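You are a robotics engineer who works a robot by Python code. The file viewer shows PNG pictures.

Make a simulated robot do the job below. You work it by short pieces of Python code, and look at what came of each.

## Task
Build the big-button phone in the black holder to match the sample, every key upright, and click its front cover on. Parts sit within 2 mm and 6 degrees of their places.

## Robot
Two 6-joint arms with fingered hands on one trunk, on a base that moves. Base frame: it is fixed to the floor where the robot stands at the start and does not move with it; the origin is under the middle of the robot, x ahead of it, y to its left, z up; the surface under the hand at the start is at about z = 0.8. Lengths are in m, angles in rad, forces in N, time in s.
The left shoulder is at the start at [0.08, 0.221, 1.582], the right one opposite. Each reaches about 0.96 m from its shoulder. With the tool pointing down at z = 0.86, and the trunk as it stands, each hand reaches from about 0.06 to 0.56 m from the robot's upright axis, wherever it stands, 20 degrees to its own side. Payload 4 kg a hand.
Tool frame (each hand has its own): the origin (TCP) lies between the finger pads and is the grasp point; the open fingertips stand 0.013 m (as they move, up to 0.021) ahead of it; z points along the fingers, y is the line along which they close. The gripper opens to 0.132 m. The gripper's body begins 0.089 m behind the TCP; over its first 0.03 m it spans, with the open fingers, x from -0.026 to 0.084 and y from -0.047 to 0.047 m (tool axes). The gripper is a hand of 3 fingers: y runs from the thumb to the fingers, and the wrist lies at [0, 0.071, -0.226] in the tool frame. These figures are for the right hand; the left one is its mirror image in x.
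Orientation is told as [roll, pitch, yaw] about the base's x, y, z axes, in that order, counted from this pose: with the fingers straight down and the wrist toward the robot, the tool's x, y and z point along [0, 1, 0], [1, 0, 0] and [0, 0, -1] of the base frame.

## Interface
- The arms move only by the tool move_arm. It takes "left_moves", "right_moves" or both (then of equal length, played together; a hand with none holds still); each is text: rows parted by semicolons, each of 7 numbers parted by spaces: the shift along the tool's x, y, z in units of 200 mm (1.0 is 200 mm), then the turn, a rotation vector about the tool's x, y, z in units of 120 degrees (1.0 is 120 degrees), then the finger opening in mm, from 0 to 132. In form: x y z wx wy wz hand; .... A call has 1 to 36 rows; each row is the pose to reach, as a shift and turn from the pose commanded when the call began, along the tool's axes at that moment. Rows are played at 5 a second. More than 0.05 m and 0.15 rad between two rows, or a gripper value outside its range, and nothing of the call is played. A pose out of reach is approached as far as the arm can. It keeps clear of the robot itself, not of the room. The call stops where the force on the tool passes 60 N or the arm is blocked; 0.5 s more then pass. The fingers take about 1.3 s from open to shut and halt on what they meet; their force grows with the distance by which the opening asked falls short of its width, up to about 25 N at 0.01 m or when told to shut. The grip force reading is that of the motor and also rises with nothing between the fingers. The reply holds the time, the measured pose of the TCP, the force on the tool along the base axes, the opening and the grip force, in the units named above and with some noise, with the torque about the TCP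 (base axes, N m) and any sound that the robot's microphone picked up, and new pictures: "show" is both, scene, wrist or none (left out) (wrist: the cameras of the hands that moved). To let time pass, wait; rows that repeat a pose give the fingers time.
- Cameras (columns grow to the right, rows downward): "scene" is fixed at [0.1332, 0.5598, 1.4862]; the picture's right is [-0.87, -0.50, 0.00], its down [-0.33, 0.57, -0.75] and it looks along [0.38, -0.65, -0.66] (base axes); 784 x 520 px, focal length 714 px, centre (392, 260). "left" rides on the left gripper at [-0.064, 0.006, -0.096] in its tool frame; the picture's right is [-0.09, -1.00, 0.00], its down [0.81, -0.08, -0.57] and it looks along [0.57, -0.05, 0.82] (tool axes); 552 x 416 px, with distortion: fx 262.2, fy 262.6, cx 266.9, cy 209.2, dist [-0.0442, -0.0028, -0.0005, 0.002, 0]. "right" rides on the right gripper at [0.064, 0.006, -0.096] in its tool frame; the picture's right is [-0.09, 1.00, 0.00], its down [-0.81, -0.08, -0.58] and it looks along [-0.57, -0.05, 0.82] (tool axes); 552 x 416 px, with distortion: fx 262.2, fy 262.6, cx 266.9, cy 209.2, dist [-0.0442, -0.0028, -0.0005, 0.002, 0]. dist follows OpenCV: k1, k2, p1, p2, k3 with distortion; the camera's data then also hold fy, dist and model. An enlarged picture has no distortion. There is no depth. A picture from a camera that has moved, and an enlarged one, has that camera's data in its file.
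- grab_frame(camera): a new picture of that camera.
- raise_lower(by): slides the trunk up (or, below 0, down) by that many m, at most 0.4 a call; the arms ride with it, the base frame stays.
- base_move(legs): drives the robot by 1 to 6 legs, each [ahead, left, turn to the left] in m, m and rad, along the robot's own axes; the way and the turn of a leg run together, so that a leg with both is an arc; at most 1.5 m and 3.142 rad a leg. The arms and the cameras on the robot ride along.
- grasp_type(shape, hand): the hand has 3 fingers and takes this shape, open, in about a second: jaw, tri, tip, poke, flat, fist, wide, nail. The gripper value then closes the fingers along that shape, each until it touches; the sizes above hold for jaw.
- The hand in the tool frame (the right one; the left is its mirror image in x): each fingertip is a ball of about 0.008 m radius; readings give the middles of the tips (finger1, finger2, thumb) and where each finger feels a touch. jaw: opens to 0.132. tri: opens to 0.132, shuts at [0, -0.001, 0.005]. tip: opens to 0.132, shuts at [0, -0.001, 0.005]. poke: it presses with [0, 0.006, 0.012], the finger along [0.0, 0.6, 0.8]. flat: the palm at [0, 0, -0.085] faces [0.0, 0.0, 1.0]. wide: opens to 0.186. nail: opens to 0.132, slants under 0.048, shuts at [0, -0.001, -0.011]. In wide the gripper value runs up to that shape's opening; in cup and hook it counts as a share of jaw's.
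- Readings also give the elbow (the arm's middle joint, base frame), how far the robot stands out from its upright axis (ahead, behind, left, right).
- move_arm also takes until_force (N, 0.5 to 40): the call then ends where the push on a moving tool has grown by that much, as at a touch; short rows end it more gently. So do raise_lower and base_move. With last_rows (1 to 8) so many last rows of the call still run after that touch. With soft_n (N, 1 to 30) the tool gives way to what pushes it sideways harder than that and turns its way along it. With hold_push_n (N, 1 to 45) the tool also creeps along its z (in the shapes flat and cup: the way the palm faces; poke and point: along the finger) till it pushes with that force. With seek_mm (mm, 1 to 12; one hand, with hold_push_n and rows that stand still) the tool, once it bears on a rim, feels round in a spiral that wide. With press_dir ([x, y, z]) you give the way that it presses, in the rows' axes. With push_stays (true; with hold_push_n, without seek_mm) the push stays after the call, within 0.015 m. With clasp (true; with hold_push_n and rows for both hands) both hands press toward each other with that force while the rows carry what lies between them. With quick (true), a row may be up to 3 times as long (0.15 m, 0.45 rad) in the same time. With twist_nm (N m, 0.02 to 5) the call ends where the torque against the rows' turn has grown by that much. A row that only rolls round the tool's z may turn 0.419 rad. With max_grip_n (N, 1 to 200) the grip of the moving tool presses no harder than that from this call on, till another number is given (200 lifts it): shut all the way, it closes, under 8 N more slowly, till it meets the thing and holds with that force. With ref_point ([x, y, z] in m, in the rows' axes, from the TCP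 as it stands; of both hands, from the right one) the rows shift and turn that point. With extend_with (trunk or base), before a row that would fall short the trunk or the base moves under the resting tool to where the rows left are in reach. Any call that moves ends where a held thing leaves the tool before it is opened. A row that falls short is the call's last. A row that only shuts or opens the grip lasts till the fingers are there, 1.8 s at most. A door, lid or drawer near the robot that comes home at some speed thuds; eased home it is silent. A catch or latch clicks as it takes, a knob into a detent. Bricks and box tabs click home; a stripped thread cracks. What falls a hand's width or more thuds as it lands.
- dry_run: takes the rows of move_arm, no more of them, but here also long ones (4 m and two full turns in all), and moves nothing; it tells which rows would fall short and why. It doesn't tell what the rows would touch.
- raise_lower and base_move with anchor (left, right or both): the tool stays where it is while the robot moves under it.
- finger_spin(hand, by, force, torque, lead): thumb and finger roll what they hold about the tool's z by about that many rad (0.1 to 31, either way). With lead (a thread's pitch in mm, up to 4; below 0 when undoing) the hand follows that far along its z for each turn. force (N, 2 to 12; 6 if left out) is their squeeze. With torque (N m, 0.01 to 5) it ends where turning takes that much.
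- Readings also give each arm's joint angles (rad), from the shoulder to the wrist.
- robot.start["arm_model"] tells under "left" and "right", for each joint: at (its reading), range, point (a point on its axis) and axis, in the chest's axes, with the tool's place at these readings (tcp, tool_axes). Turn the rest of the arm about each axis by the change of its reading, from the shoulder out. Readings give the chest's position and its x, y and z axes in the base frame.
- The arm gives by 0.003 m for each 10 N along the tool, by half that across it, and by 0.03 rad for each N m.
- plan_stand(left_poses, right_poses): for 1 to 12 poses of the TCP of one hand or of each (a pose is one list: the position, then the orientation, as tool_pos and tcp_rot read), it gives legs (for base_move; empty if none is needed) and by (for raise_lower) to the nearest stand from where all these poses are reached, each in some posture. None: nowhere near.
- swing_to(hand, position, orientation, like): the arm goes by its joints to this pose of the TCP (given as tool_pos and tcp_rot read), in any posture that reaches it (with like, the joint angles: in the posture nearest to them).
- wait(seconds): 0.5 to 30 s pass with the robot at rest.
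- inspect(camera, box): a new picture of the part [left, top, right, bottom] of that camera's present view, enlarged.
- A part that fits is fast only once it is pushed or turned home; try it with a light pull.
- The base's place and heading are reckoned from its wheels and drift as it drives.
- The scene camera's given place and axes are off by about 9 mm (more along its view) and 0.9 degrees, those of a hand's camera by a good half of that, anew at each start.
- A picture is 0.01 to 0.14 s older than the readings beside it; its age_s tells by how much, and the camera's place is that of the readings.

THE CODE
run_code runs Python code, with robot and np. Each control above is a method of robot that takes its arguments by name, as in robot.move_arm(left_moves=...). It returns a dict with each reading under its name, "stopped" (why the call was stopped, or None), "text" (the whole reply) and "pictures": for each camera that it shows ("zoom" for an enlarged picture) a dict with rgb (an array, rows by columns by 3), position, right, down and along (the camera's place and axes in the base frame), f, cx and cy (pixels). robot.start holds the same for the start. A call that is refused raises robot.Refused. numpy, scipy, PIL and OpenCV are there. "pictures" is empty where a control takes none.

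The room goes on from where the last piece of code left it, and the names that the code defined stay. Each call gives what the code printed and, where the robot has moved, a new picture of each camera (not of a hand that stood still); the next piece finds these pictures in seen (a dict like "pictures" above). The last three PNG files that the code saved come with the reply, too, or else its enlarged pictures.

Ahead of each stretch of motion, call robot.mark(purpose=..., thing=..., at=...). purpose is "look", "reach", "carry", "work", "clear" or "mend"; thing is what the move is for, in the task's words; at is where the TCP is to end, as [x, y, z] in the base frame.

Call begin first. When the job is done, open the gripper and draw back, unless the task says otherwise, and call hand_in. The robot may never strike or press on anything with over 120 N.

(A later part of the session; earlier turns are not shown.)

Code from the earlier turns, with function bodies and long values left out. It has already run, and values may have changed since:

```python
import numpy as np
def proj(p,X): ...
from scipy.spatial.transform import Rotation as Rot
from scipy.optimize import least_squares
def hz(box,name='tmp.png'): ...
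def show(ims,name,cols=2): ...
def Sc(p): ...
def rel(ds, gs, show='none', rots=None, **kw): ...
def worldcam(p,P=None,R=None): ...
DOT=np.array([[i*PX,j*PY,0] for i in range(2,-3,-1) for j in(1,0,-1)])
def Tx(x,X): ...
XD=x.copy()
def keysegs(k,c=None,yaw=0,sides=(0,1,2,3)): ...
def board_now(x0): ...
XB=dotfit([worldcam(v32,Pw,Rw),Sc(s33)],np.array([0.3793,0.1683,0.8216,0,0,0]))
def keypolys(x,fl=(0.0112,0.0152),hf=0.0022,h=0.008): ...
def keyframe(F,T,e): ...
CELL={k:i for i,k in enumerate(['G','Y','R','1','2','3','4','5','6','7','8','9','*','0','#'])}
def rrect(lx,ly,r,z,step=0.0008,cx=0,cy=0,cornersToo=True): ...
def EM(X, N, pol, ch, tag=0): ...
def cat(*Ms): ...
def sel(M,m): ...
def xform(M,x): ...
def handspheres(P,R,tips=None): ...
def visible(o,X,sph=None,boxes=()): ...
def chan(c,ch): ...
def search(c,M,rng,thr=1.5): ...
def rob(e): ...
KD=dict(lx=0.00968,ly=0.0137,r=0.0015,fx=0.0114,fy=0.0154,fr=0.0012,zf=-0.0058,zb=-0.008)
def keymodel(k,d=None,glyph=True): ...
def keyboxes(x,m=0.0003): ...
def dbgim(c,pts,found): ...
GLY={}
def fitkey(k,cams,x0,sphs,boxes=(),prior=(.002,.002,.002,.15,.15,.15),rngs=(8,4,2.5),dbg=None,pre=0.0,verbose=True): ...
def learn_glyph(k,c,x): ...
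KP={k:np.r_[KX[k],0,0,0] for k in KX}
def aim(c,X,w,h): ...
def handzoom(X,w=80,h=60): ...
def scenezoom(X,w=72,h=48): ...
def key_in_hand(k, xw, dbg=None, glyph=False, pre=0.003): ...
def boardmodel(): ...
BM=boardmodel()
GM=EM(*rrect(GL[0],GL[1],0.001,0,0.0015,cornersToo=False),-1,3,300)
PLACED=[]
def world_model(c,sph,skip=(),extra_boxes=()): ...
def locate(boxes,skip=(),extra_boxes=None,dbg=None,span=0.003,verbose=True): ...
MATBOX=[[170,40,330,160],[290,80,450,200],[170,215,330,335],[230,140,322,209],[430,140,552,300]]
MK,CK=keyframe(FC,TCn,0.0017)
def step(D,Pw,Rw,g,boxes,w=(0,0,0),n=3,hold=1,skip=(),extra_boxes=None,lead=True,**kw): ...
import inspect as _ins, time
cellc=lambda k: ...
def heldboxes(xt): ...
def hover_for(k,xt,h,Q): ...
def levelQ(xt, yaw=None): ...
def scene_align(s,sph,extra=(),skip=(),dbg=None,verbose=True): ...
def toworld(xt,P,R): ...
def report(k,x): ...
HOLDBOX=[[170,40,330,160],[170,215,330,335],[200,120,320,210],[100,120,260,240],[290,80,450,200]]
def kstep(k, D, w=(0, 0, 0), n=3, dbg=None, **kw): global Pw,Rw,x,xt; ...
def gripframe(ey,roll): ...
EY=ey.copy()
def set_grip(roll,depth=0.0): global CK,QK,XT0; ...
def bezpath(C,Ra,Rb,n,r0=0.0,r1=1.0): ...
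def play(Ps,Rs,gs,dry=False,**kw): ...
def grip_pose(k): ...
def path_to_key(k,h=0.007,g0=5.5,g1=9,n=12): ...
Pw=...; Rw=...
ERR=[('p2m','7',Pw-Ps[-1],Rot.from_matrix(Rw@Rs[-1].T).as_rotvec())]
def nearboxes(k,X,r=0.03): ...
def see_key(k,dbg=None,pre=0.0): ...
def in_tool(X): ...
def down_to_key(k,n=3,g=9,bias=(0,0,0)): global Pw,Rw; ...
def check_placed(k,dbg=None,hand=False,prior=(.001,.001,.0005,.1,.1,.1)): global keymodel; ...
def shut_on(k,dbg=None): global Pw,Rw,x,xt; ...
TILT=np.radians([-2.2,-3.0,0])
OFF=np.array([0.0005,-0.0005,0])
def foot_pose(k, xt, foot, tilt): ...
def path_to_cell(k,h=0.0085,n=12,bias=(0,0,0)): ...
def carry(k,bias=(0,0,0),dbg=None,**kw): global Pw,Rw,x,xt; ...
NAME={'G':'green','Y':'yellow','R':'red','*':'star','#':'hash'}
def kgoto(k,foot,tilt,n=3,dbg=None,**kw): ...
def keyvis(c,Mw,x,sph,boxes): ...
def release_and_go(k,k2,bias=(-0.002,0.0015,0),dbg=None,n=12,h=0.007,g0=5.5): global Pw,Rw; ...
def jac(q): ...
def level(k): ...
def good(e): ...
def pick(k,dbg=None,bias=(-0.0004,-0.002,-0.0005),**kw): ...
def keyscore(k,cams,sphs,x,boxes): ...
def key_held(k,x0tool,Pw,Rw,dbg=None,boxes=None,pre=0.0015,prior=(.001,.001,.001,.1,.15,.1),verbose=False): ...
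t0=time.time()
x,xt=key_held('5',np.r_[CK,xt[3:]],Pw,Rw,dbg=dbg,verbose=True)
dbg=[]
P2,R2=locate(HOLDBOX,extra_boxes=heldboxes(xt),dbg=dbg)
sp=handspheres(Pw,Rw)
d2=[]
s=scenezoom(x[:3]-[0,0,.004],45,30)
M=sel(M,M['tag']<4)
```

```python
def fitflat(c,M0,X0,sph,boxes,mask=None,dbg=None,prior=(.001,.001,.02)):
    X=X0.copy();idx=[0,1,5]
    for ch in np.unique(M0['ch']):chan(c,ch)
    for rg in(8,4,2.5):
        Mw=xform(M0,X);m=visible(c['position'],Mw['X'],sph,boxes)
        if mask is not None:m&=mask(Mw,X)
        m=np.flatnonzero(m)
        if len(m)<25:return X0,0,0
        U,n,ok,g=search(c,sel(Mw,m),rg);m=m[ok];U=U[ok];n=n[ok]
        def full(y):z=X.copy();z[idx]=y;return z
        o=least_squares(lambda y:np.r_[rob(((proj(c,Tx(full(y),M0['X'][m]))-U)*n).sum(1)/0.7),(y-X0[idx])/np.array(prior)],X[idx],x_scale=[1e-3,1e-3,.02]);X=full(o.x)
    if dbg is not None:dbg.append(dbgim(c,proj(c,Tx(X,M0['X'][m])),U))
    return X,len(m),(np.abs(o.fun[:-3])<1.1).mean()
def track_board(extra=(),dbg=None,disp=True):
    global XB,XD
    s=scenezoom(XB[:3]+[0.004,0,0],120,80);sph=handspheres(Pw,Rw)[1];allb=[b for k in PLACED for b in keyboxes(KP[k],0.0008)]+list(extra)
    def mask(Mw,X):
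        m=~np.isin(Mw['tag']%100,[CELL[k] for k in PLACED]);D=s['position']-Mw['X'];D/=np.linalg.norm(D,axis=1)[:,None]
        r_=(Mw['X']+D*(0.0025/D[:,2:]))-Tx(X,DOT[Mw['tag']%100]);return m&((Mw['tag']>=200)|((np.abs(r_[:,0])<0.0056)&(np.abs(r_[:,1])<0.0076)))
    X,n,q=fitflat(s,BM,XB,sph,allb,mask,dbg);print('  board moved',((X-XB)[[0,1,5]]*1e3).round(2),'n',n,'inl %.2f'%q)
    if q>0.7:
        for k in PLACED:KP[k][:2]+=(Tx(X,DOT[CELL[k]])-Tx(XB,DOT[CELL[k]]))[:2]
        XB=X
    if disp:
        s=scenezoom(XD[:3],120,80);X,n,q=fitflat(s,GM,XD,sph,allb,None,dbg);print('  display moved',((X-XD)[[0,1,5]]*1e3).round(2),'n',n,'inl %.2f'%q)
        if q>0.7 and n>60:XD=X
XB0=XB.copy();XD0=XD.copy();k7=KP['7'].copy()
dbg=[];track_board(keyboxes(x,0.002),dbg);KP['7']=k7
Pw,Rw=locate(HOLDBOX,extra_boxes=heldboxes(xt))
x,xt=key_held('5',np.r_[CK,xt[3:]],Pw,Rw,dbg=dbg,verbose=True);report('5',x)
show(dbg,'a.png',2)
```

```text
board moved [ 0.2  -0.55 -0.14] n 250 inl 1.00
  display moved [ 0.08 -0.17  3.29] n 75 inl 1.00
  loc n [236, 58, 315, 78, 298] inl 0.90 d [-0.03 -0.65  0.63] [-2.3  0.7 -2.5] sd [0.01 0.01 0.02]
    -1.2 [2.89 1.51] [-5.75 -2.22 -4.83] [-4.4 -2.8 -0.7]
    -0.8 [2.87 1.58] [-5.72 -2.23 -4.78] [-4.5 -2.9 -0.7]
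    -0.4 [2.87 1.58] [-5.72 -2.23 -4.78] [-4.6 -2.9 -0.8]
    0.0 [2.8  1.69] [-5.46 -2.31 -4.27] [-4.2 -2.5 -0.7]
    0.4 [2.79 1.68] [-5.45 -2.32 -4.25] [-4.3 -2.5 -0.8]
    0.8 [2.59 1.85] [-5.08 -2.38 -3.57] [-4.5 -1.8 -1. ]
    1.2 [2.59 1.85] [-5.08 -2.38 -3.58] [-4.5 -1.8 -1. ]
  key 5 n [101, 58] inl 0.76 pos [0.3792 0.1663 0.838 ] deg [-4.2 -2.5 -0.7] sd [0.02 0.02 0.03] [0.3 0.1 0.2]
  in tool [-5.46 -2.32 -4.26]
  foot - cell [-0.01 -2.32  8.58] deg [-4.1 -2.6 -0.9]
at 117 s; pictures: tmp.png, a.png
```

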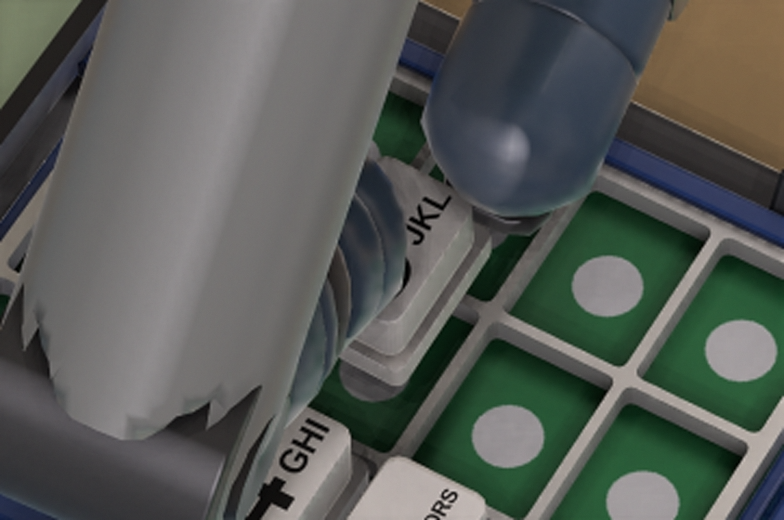

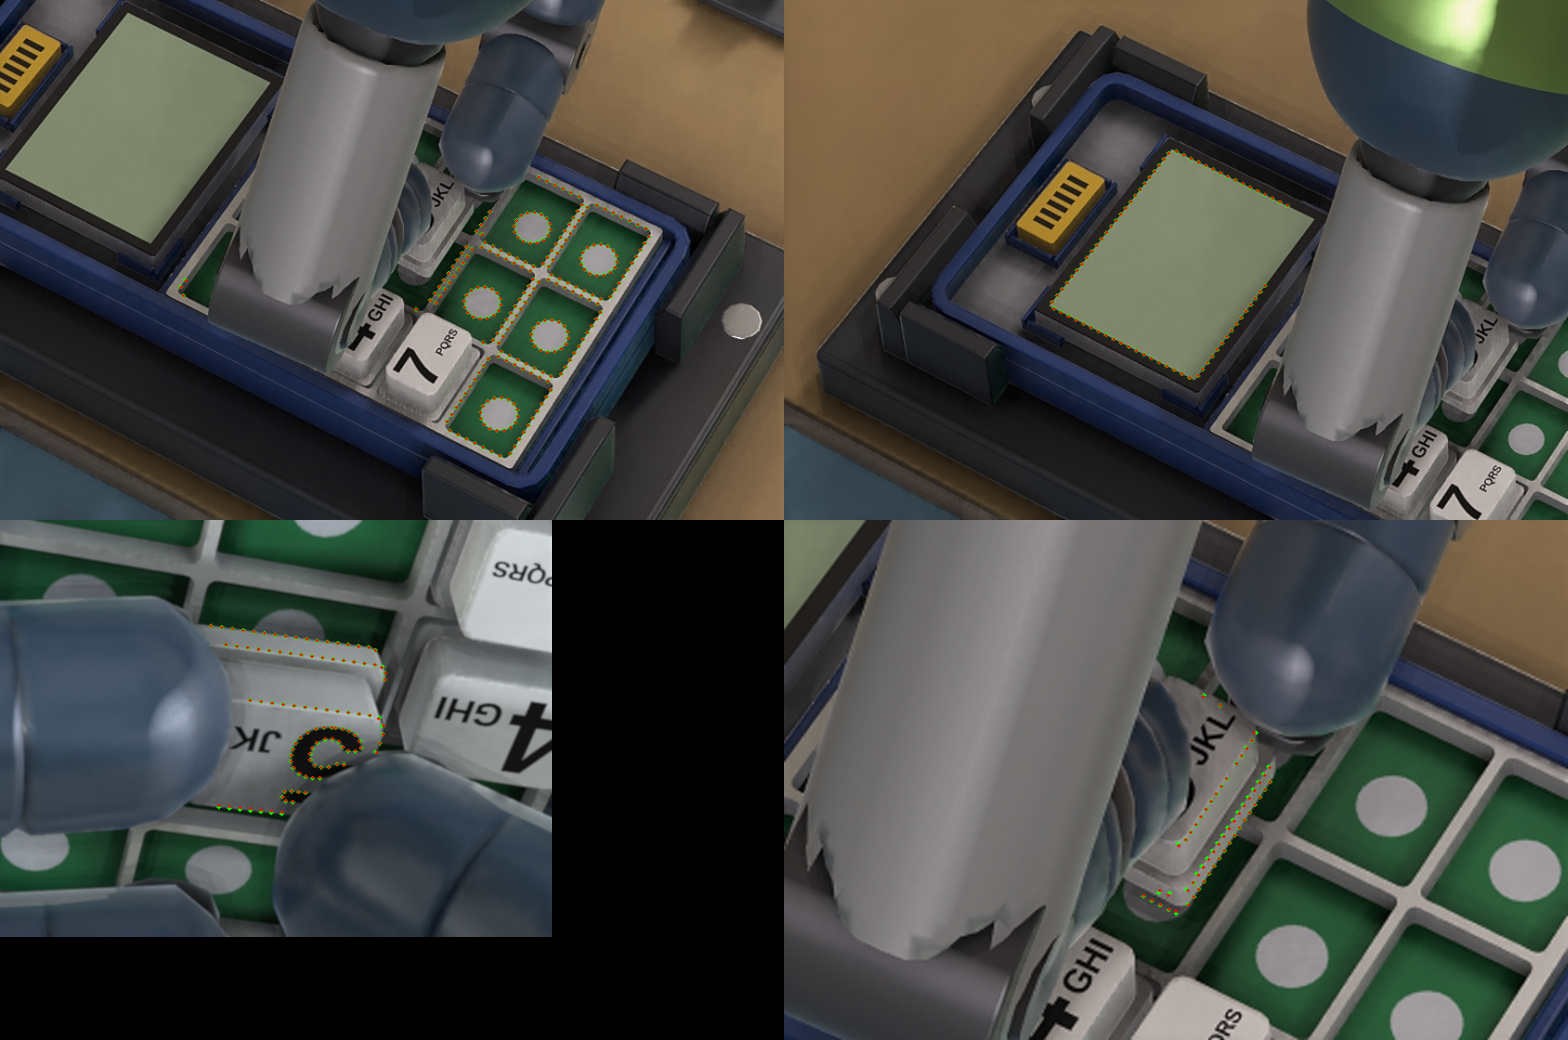

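```python
def kstep(k,D,w=(0,0,0),n=3,dbg=None,**kw):
    global Pw,Rw,x,xt
    foot=Tx(x,[0,0,KD['zb']]);M=Rot.from_rotvec(w).as_matrix();DD=np.array(D)+(M-np.eye(3))@(Pw-foot);P0=Pw.copy()
    ds=[];ws=[];w=np.array(w,float);lead=kw.pop('lead',True)
    for i in range(1,n+1):
        s=0.5-0.5*np.cos(np.pi*i/n);sl=min(1,s*1.6) if lead else s
        ds.append(DD*[sl,sl,s]);ws.append(w*sl)
    r=rel(ds+[DD],[0]*(n+1),rots=ws+[w],**kw)
    Pw=Pw+DD;Rw=M@Rw;track_board(keyboxes(toworld(xt,Pw,Rw),0.003),disp=False)
    Pw,Rw=locate(HOLDBOX,extra_boxes=heldboxes(xt));print('  asked',(DD*1e3).round(2),'got',((Pw-P0)*1e3).round(2))
    print('  by the old grip:',end='');report(k,toworld(xt,Pw,Rw))
    x,xt=key_held(k,xt,Pw,Rw,dbg=dbg);return report(k,x)
dbg=[]
e=kgoto('5',[0.0005,-0.0005,0.0020],np.radians([-3,-3,0]),dbg=dbg)
show(dbg,'a.png',2)
```

```text
t 117.9 stop None pos [0.3873, 0.1674, 0.8261] rot [0.138, 0.078, -1.411] F [-0.2, 0.0, 0.3] w 0.0017 gf 2.6 q [-0.468, -0.112, 0.0, 1.471, -0.693, -1.74, -0.883] chest 1.5285
  tips [[-0.0115, 0.0099, -0.0098], [0.0122, 0.0071, -0.0125], [0.0, -0.0114, -0.0114]] touch [[-0.0072, 0.0047, -0.0026], None, [-0.005, -0.0092, -0.0012]] []
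  board moved [ 0.04 -0.   -0.29] n 227 inl 1.00
  loc n [196, 69, 249, 64, 240] inl 0.89 d [-1.31  0.28  1.  ] [-4.8  1.6 -4.8] sd [0.02 0.01 0.02]
  asked [ 0.5   1.84 -6.55] got [ 0.62  2.63 -7.22]
  by the old grip:  foot - cell [0.59 0.28 1.31] deg [-3.3 -3.1 -0. ]
  key 5 n [78, 32] inl 0.84 pos [0.3796 0.1687 0.831 ] deg [-2.4 -3.4  1.2] sd [0.03 0.02 0.04] [0.5 0.2 0.3]
  in tool [-5.55 -2.29 -4.51]
  foot - cell [0.53 0.35 1.55] deg [-2.4 -3.5  1.1]
at 118 s; pictures: scene, left, tmp.png, a.png
```

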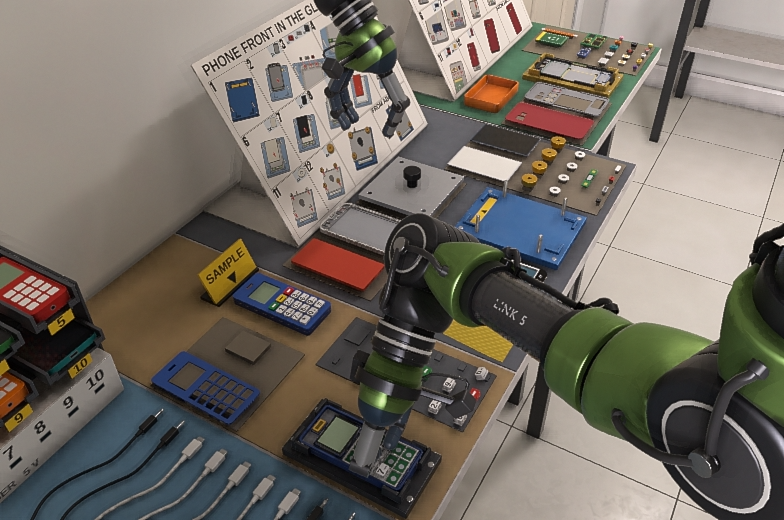

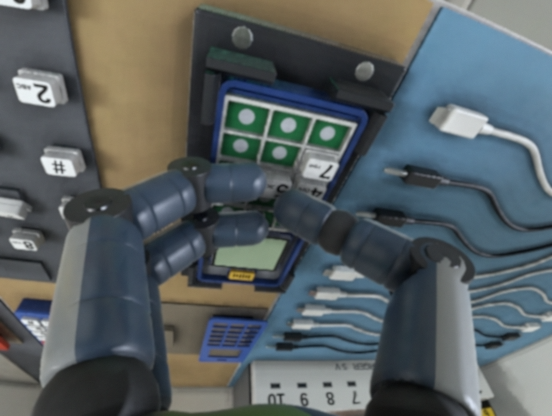

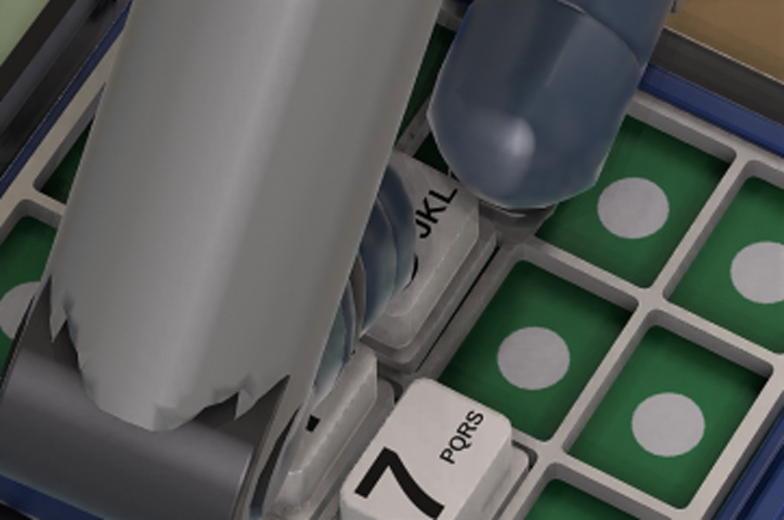

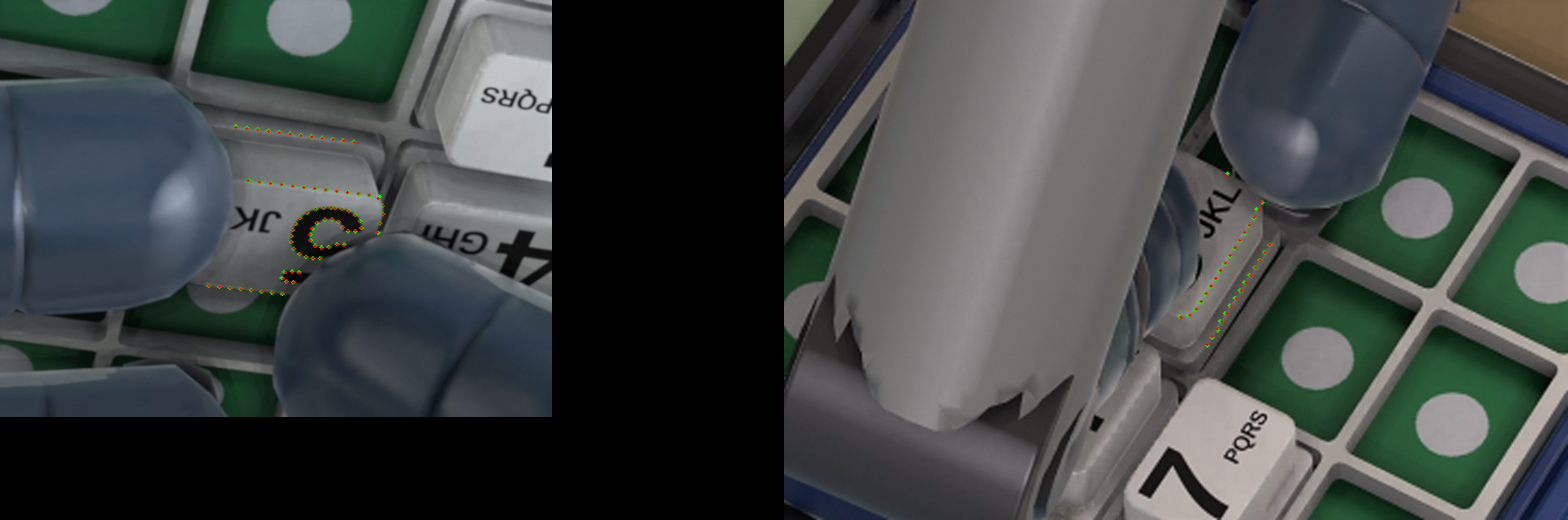

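```python
def release_and_go(k,k2,bias=(-0.0012,0.0015,-0.0003),dbg=None,n=12,h=0.007,g0=5.5):
    global Pw,Rw
    Pg,Q=grip_pose(k2);Ph=Pg+[0,0,h]+bias;dy=Ph[1]-Pw[1]
    C=[Pw,Pw+[0,0,0.022],Pw+[0,-0.005,0.026],np.r_[Ph[:2]-[0,0.1*dy],0.85],Ph+[0,0,0.016],Ph]
    Ps,Rs=bezpath(C,Rw,Q,n,0.2,0.85);gs=[g0 if i<3 else 9 for i in range(n)];Ps+=[Ph];Rs+=[Q];gs+=[9]
    if not play(Ps,Rs,gs,dry=True):return False
    robot.mark(purpose='clear',thing='key '+NAME.get(k,k),at=[float(v) for v in Pw]);play([Pw],[Rw],[g0])
    robot.mark(purpose='reach',thing='key '+NAME.get(k2,k2),at=[float(v) for v in Pg]);play(Ps,Rs,gs)
    KP[k]=np.r_[cellc(k),XB[3:]];PLACED.append(k);Pw,Rw=Ps[-1],Rs[-1]
    track_board();Pw,Rw=locate(MATBOX)
    ERR.append(('p2m',k2,Pw-Ps[-1],Rot.from_matrix(Rw@Rs[-1].T).as_rotvec()));print('  err',(ERR[-1][2]*1e3).round(2),(ERR[-1][3]*1e3).round(1))
    flat=True
    for kk in PLACED:
        if kk==k or np.linalg.norm(cellc(kk)-cellc(k))<0.023:
            y=check_placed(kk,dbg if kk==k else None);KP[kk]=np.r_[y[:2],cellc(kk)[2],XB[3:5],y[5]]
            flat&=abs(y[2]-cellc(kk)[2])<0.0005 and np.abs(y[3:5]).max()<0.05 and np.abs(y[:2]-cellc(kk)[:2]).max()<0.0007
    KP[k2]=see_key(k2,dbg);return flat
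dbg=[]
print(release_and_go('5','G',dbg=dbg))
show(dbg,'a.png',2)
```

```text
every row is in reach
t 118.7 stop None pos [0.3874, 0.1673, 0.8262] rot [0.138, 0.076, -1.411] F [-0.3, -0.1, 0.6] w 0.0054 gf 0.1 q [-0.468, -0.112, 0.0, 1.471, -0.693, -1.738, -0.883] chest 1.5285
t 121.7 stop None pos [0.4031, 0.0282, 0.8172] rot [0.116, 0.139, -1.469] F [-0.8, -0.3, -0.3] w 0.0096 gf 0.1 q [-0.77, 0.192, 0.0, 1.073, -0.607, -1.861, -0.658] chest 1.5301
  board moved [-0.02  0.38 -0.15] n 563 inl 1.00
  display moved [-0.01  0.01 -0.81] n 88 inl 1.00
  loc n [117, 290, 258, 117, 689] inl 0.79 d [-0.98  0.47  0.54] [ 2.7 -1.6 -2. ] sd [0.01 0.01 0.02]
  err [-0.03 -1.    0.35] [ 4.7 -3.5  2.3]
  placed 4 inl 0.79 top - seat [0.16 0.32 0.07] deg [-0.5 -0.5 -0.1]
  placed 7 inl 0.78 top - seat [ 0.03  0.29 -0.04] deg [-0.8  0.  -0.1]
  placed 5 inl 0.77 top - seat [ 0.04  0.23 -0.02] deg [ 0.  -0.6  0.6]
  key G n [114, 86] inl 0.71 pos [0.3967 0.0292 0.8147] deg [ 1.   0.1 -2.3] sd [0.01 0.01 0.02] [0.2 0.1 0.2]
True
at 122 s; pictures: scene, left, tmp.png, a.png
```

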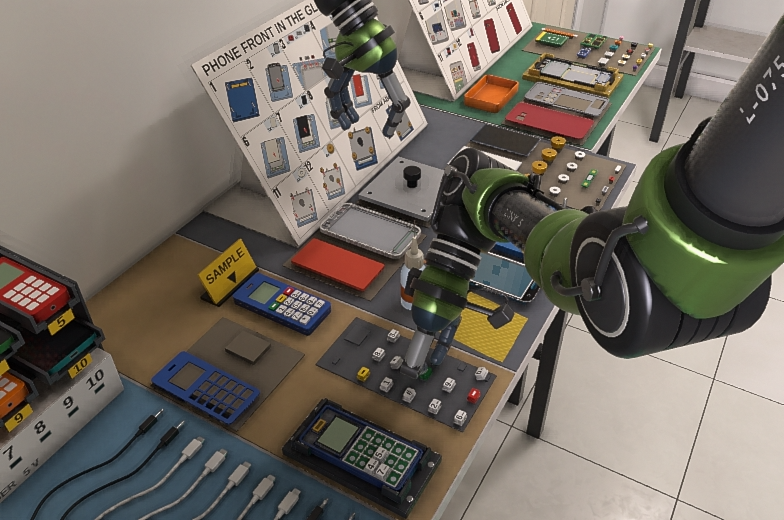

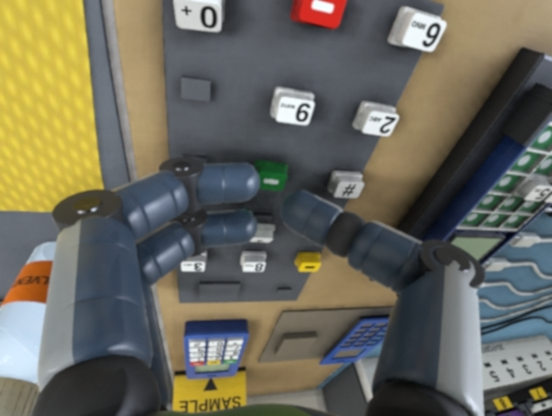

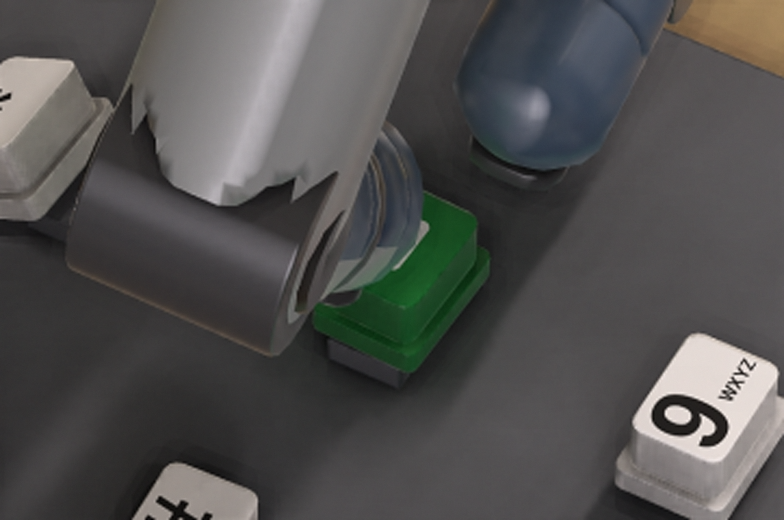

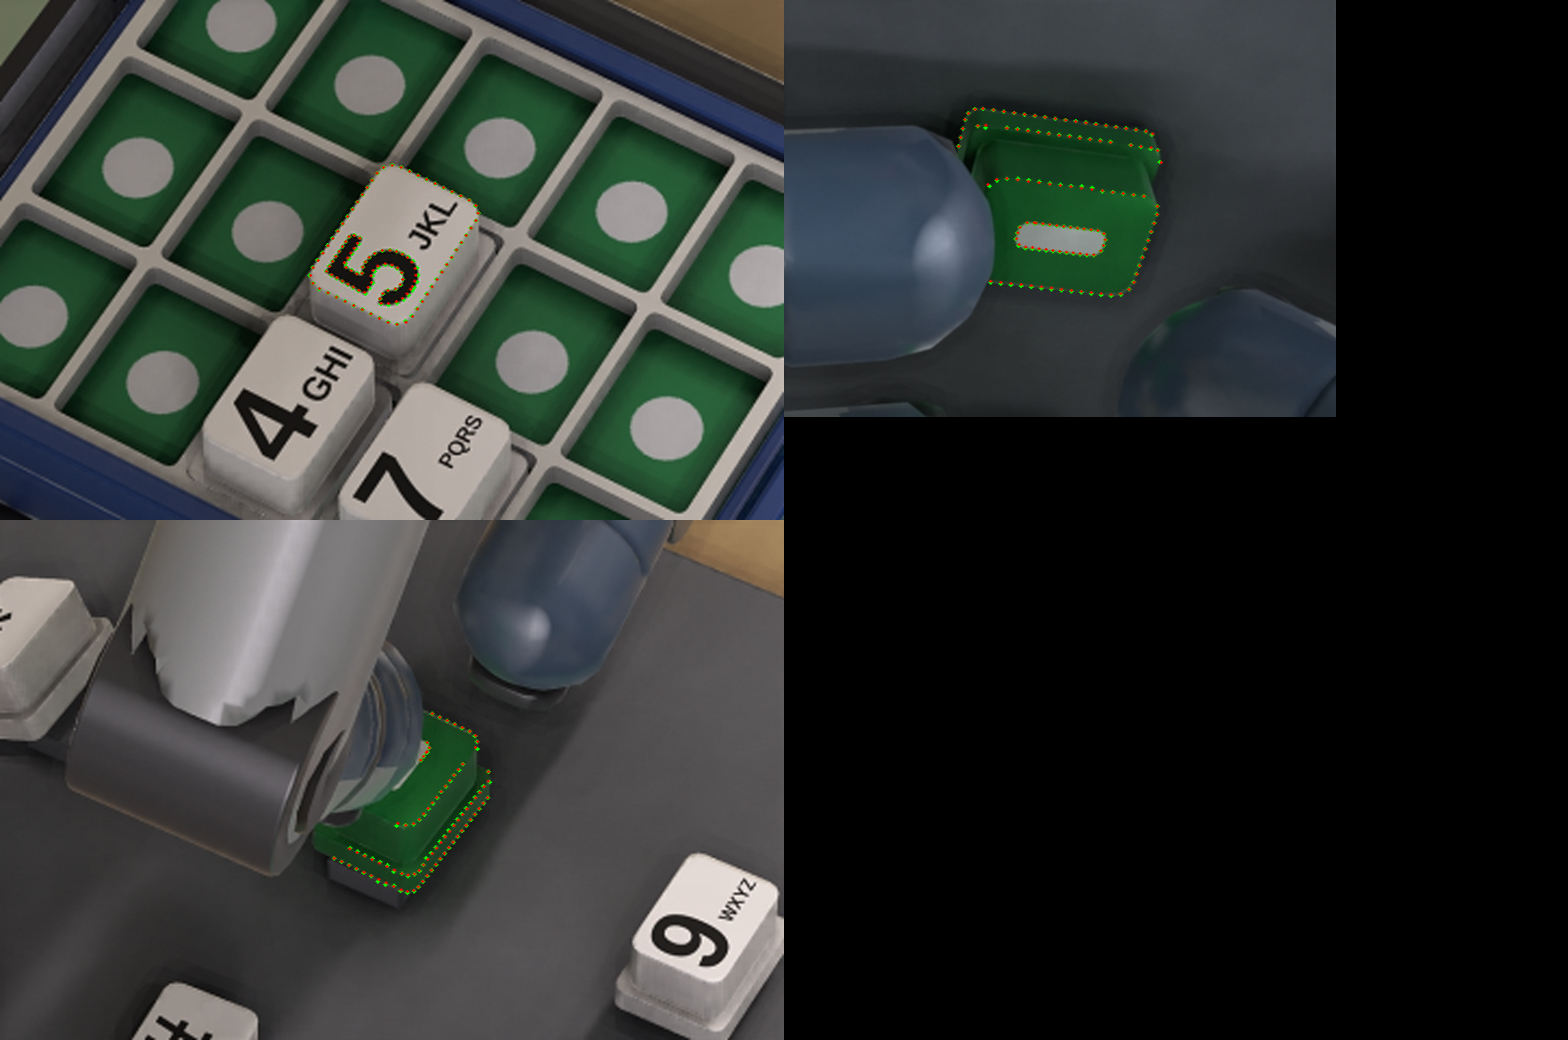

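```python
def path_to_cell(k,h=0.0085,n=12,bias=(0,0,0)):
    # the key settles square to the pinch line once lifted; its roll stays
    Mk=Rot.from_rotvec(xt[3:]).as_matrix();roll=np.arcsin(Mk[:,2]@gripframe(EY,0)[:,0])
    xs=np.r_[xt[0],CK[1],CK[2],Rot.from_matrix(gripframe(EY,roll)).as_rotvec()]
    Ph,Q=foot_pose(k,xs,OFF+[0,0,h],TILT);Ph=Ph+bias;dy=Ph[1]-Pw[1]
    C=[Pw,Pw+[0,0,0.026],np.r_[Pw[:2]+[0,0.005],0.852],np.r_[Ph[:2]-[0,0.2*dy],0.856],Ph+[0,0,0.014],Ph]
    Ps,Rs=bezpath(C,Rw,Q,n,0.2,0.85);return Ps+[Ph],Rs+[Q],[0]*(n+1)
dbg=[];level('G');print(pick('G',dbg,bias=(-0.0002,-0.0014,-0.0005),n=11))
show(dbg,'a.png',2)
```

```text
t 122.6 stop None pos [0.4052, 0.0277, 0.8099] rot [0.116, 0.139, -1.469] F [0.5, -0.3, 0.1] w 0.0096 gf 0.1 q [-0.768, 0.208, 0.0, 1.03, -0.604, -1.836, -0.644] chest 1.5301
  tips [[-0.0113, 0.0136, -0.0106], [0.0125, 0.0116, -0.0105], [-0.0002, -0.0139, -0.0126]] touch None []
  loc n [118, 286, 285, 123, 579] inl 0.82 d [-1.14  0.11  0.97] [ 2.9 -1.5 -2. ] sd [0.01 0.01 0.02]
  asked [ 1.27 -0.56 -7.08] [0.2 1.5 5.3] got [ 1.94 -0.86 -6.87] [0.2 0.1 0. ]
  hand - grip pose [ 0.67 -0.3   0.2 ] [-0.  -0.1 -0.3]
t 123.6 stop None pos [0.4052, 0.0277, 0.8098] rot [0.116, 0.139, -1.469] F [-0.6, -0.3, 0.8] w 0.0027 gf 3.3 q [-0.768, 0.208, 0.0, 1.03, -0.604, -1.836, -0.644] chest 1.5301
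  tips [[-0.0123, 0.0117, -0.0098], [0.0116, 0.0071, -0.0123], [-0.0002, -0.0112, -0.0113]] touch [[-0.0071, 0.005, -0.0028], None, [-0.0046, -0.008, -0.0016]] []
  loc n [116, 277, 260, 586] inl 0.86 d [-1.24  0.16  1.1 ] [ 2.3 -0.5 -1.8] sd [0.01 0.01 0.02]
  key G n [95, 83] inl 0.65 pos [0.3967 0.0284 0.8149] deg [ 4.  -0.3 -0.7] sd [0.02 0.01 0.02] [0.2 0.2 0.2]
  in tool [-6.66 -1.82 -4.62]
  held True ok True
every row is in reach
t 126.2 stop None pos [0.4122, 0.1831, 0.8326] rot [0.154, 0.096, -1.418] F [-0.3, 0.1, -1.0] w 0.0013 gf 2.9 q [-0.403, -0.08, 0.0, 1.452, -0.738, -1.703, -0.937] chest 1.5302
  held True [[-0.0072, 0.0053, -0.003], None, [-0.0045, -0.0078, -0.0021]]
  loc n [702, 335, 183, 147] inl 0.92 d [-1.3   2.03  0.75] [-2.8 -2.8 -1.3] sd [0.01 0.01 0.02]
  err [-2.07  2.04 -0.44] [-2.6  1.6 -0. ]
  key G n [95, 81] inl 0.53 pos [0.4033 0.1853 0.8373] deg [-1.  -2.3  1.2] sd [0.02 0.01 0.02] [0.2 0.1 0.2]
  in tool [-6.78 -1.65 -4.91]
  foot - cell [-1.93 -0.39  7.91] deg [-0.9 -2.4  1. ]
True
at 126 s; pictures: scene, left, tmp.png, a.png
```

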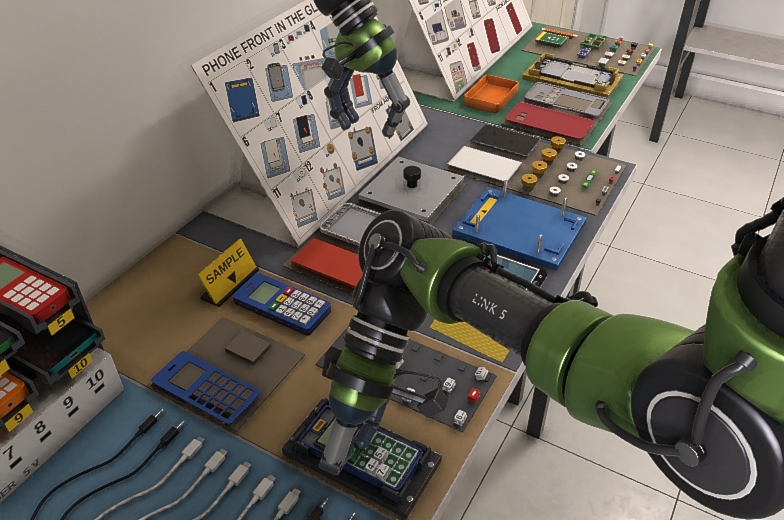

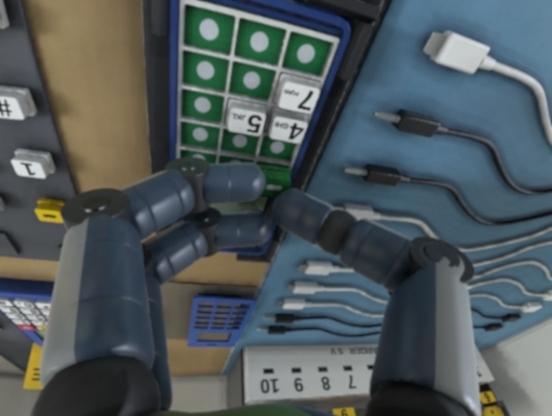

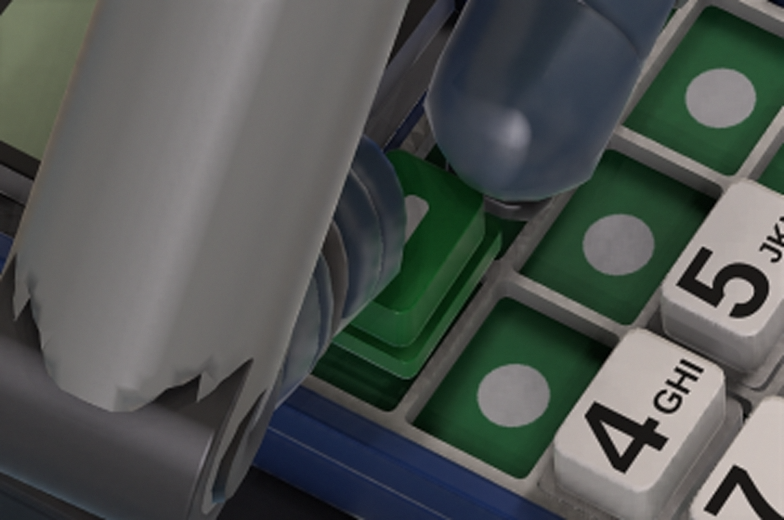

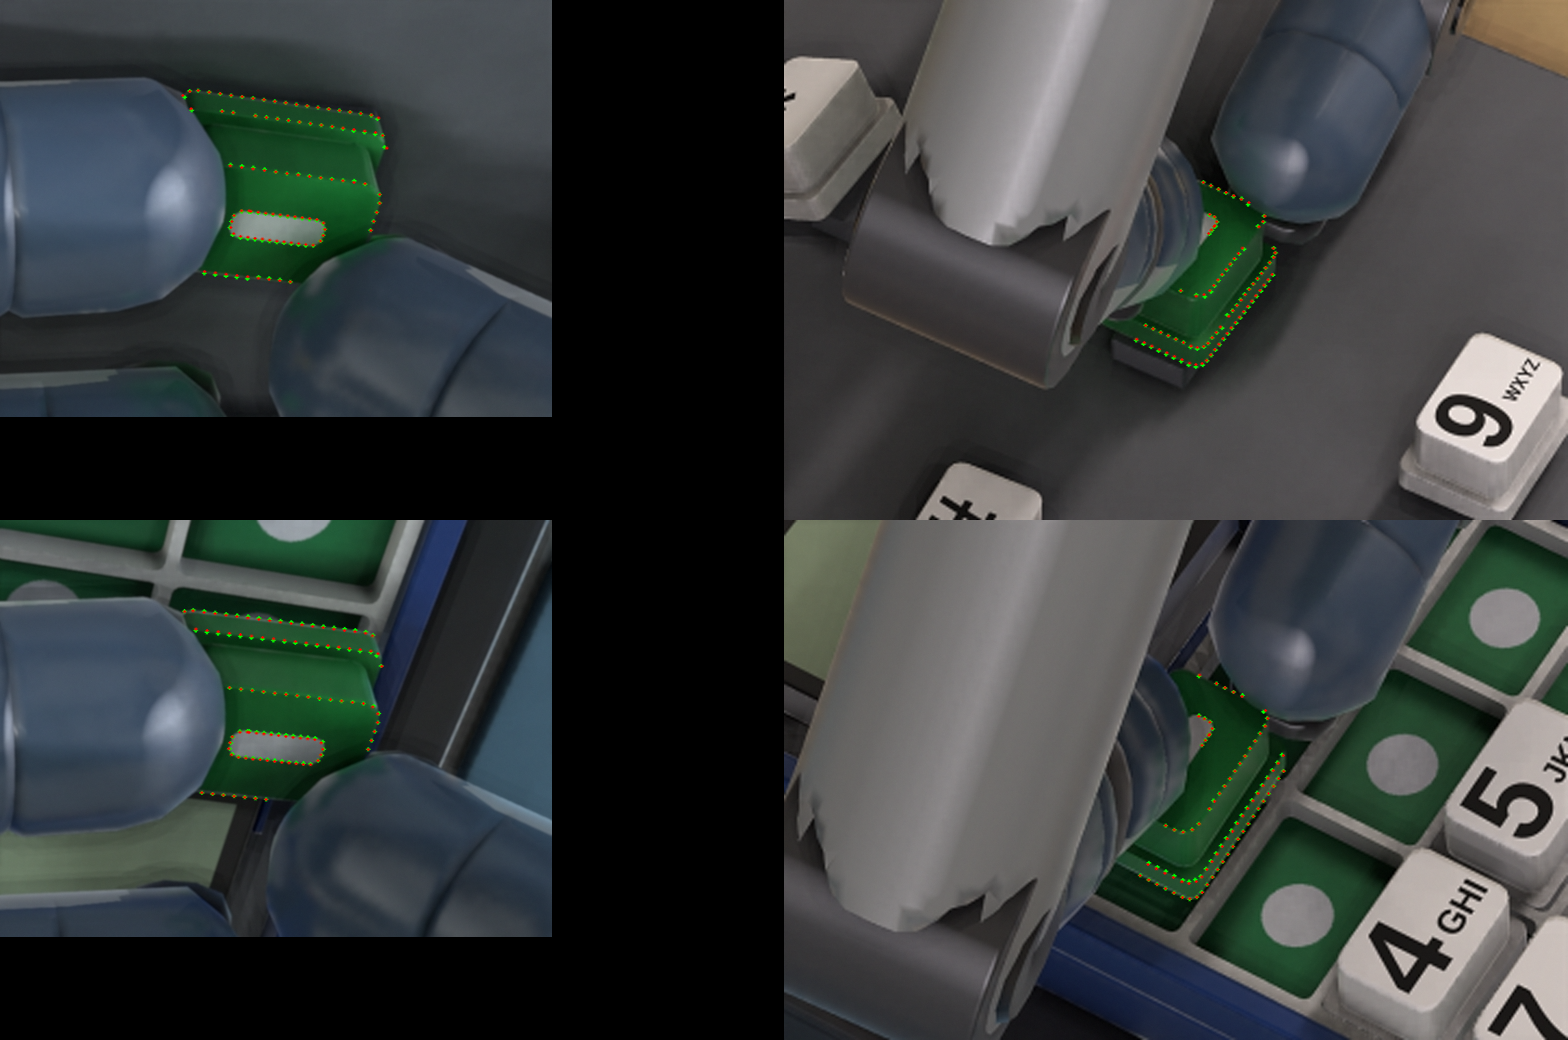

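```python
dbg=[]
e=kgoto('G',[0.0003,-0.0003,0.0021],np.radians([-2,-3,0]),dbg=dbg)
show(dbg,'a.png',2)
```

```text
t 127.1 stop None pos [0.4163, 0.1854, 0.8269] rot [0.163, 0.074, -1.428] F [0.2, -0.4, 2.2] w 0.0013 gf 3.0 q [-0.393, -0.08, 0.0, 1.44, -0.73, -1.667, -0.937] chest 1.5302
  tips [[-0.0123, 0.0117, -0.0098], [0.0123, 0.0073, -0.0122], [-0.0005, -0.0095, -0.0121]] touch [[-0.0071, 0.0048, -0.0032], None, [-0.0049, -0.0077, -0.0019]] []
  board moved [ 0.03  0.09 -0.05] n 381 inl 1.00
  loc n [677, 320, 166, 172] inl 0.91 d [-2.18 -0.48  1.14] [ 0.1 -3.1 -1.2] sd [0.01 0.01 0.02]
  asked [ 2.18  0.03 -5.72] got [ 3.22 -0.21 -5.32]
  by the old grip:  foot - cell [ 1.3  -0.68  2.5 ] deg [-1.9 -3.1  0.4]
  key G n [75, 57] inl 0.73 pos [0.4066 0.1852 0.8318] deg [ 0.1 -5.8  1. ] sd [0.02 0.01 0.02] [0.3 0.2 0.2]
  in tool [-6.72 -1.65 -4.78]
  foot - cell [ 1.77 -0.36  2.41] deg [ 0.2 -5.9  0.8]
at 127 s; pictures: scene, left, tmp.png, a.png
```

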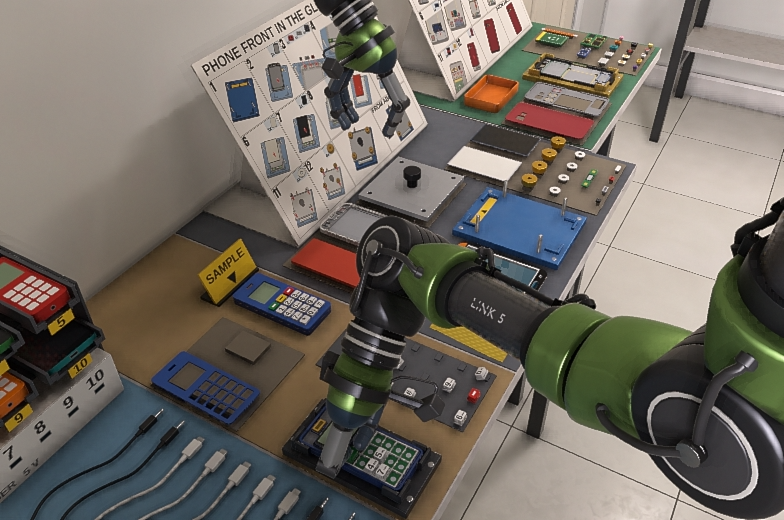

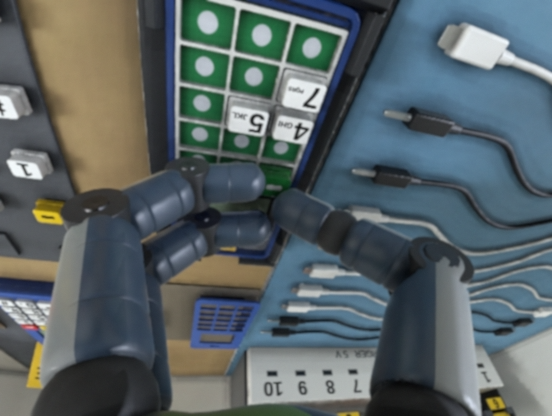

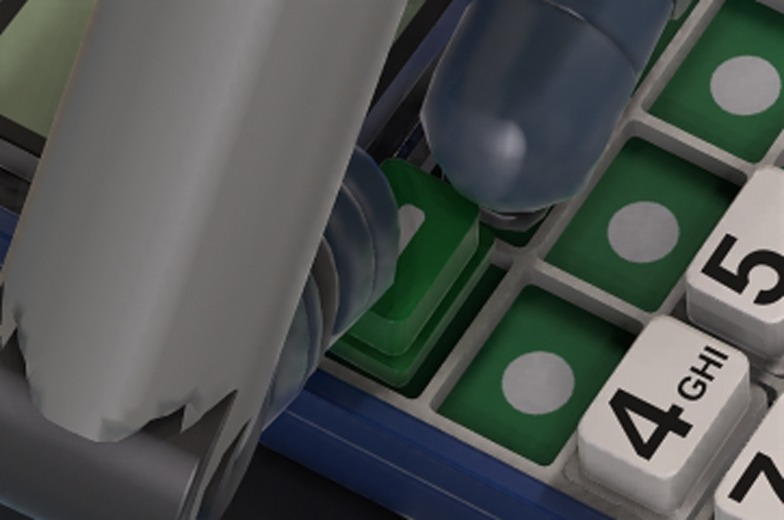

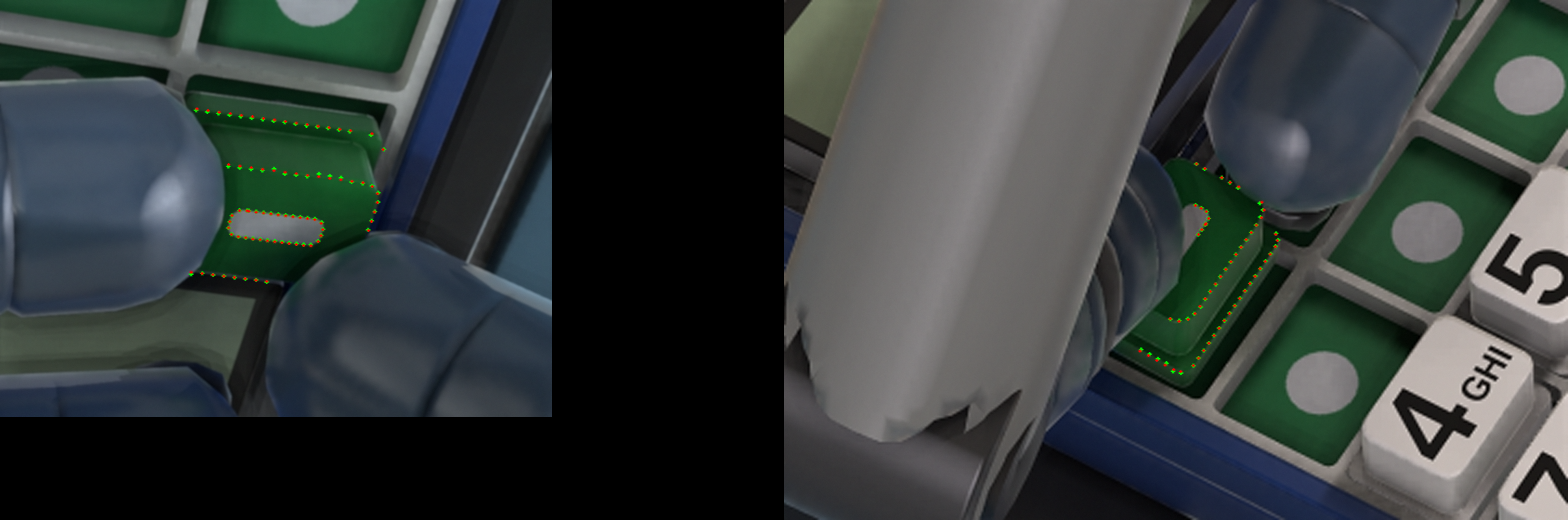

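```python
dbg=[]
e=kstep('G',[-0.0012,0.0006,-0.0001],n=3,lead=False,dbg=dbg)
show(dbg,'a.png',2)
```

```text
t 128.2 stop None pos [0.4138, 0.1846, 0.8271] rot [0.163, 0.074, -1.428] F [-0.4, -0.6, 1.8] w 0.0014 gf 3.0 q [-0.391, -0.084, 0.0, 1.44, -0.731, -1.663, -0.935] chest 1.5302
  tips [[-0.0123, 0.0117, -0.0098], [0.0123, 0.0073, -0.0122], [-0.0005, -0.0095, -0.0121]] touch [[-0.0068, 0.0057, -0.0021], None, [-0.0034, -0.0075, -0.0031]] []
  board moved [-0.02  0.23  0.48] n 381 inl 1.00
  loc n [661, 316, 162, 164] inl 0.91 d [-1.    1.13  0.04] [ 0.7 -3.7 -1.4] sd [0.01 0.01 0.02]
  asked [-1.2  0.6 -0.1] got [-1.31  0.81 -0.89]
  by the old grip:  foot - cell [0.49 0.21 1.52] deg [ 0.2 -5.9  0.8]
  key G n [53, 26] inl 0.90 pos [0.4053 0.1858 0.8303] deg [  1.7 -14.3   0.1] sd [0.02 0.01 0.03] [0.4 0.4 0.2]
  in tool [-6.78 -1.33 -4.2 ]
  foot - cell [1.72 0.15 1.11] deg [  1.8 -14.4  -0.1]
at 128 s; pictures: scene, tmp.png, a.png
```

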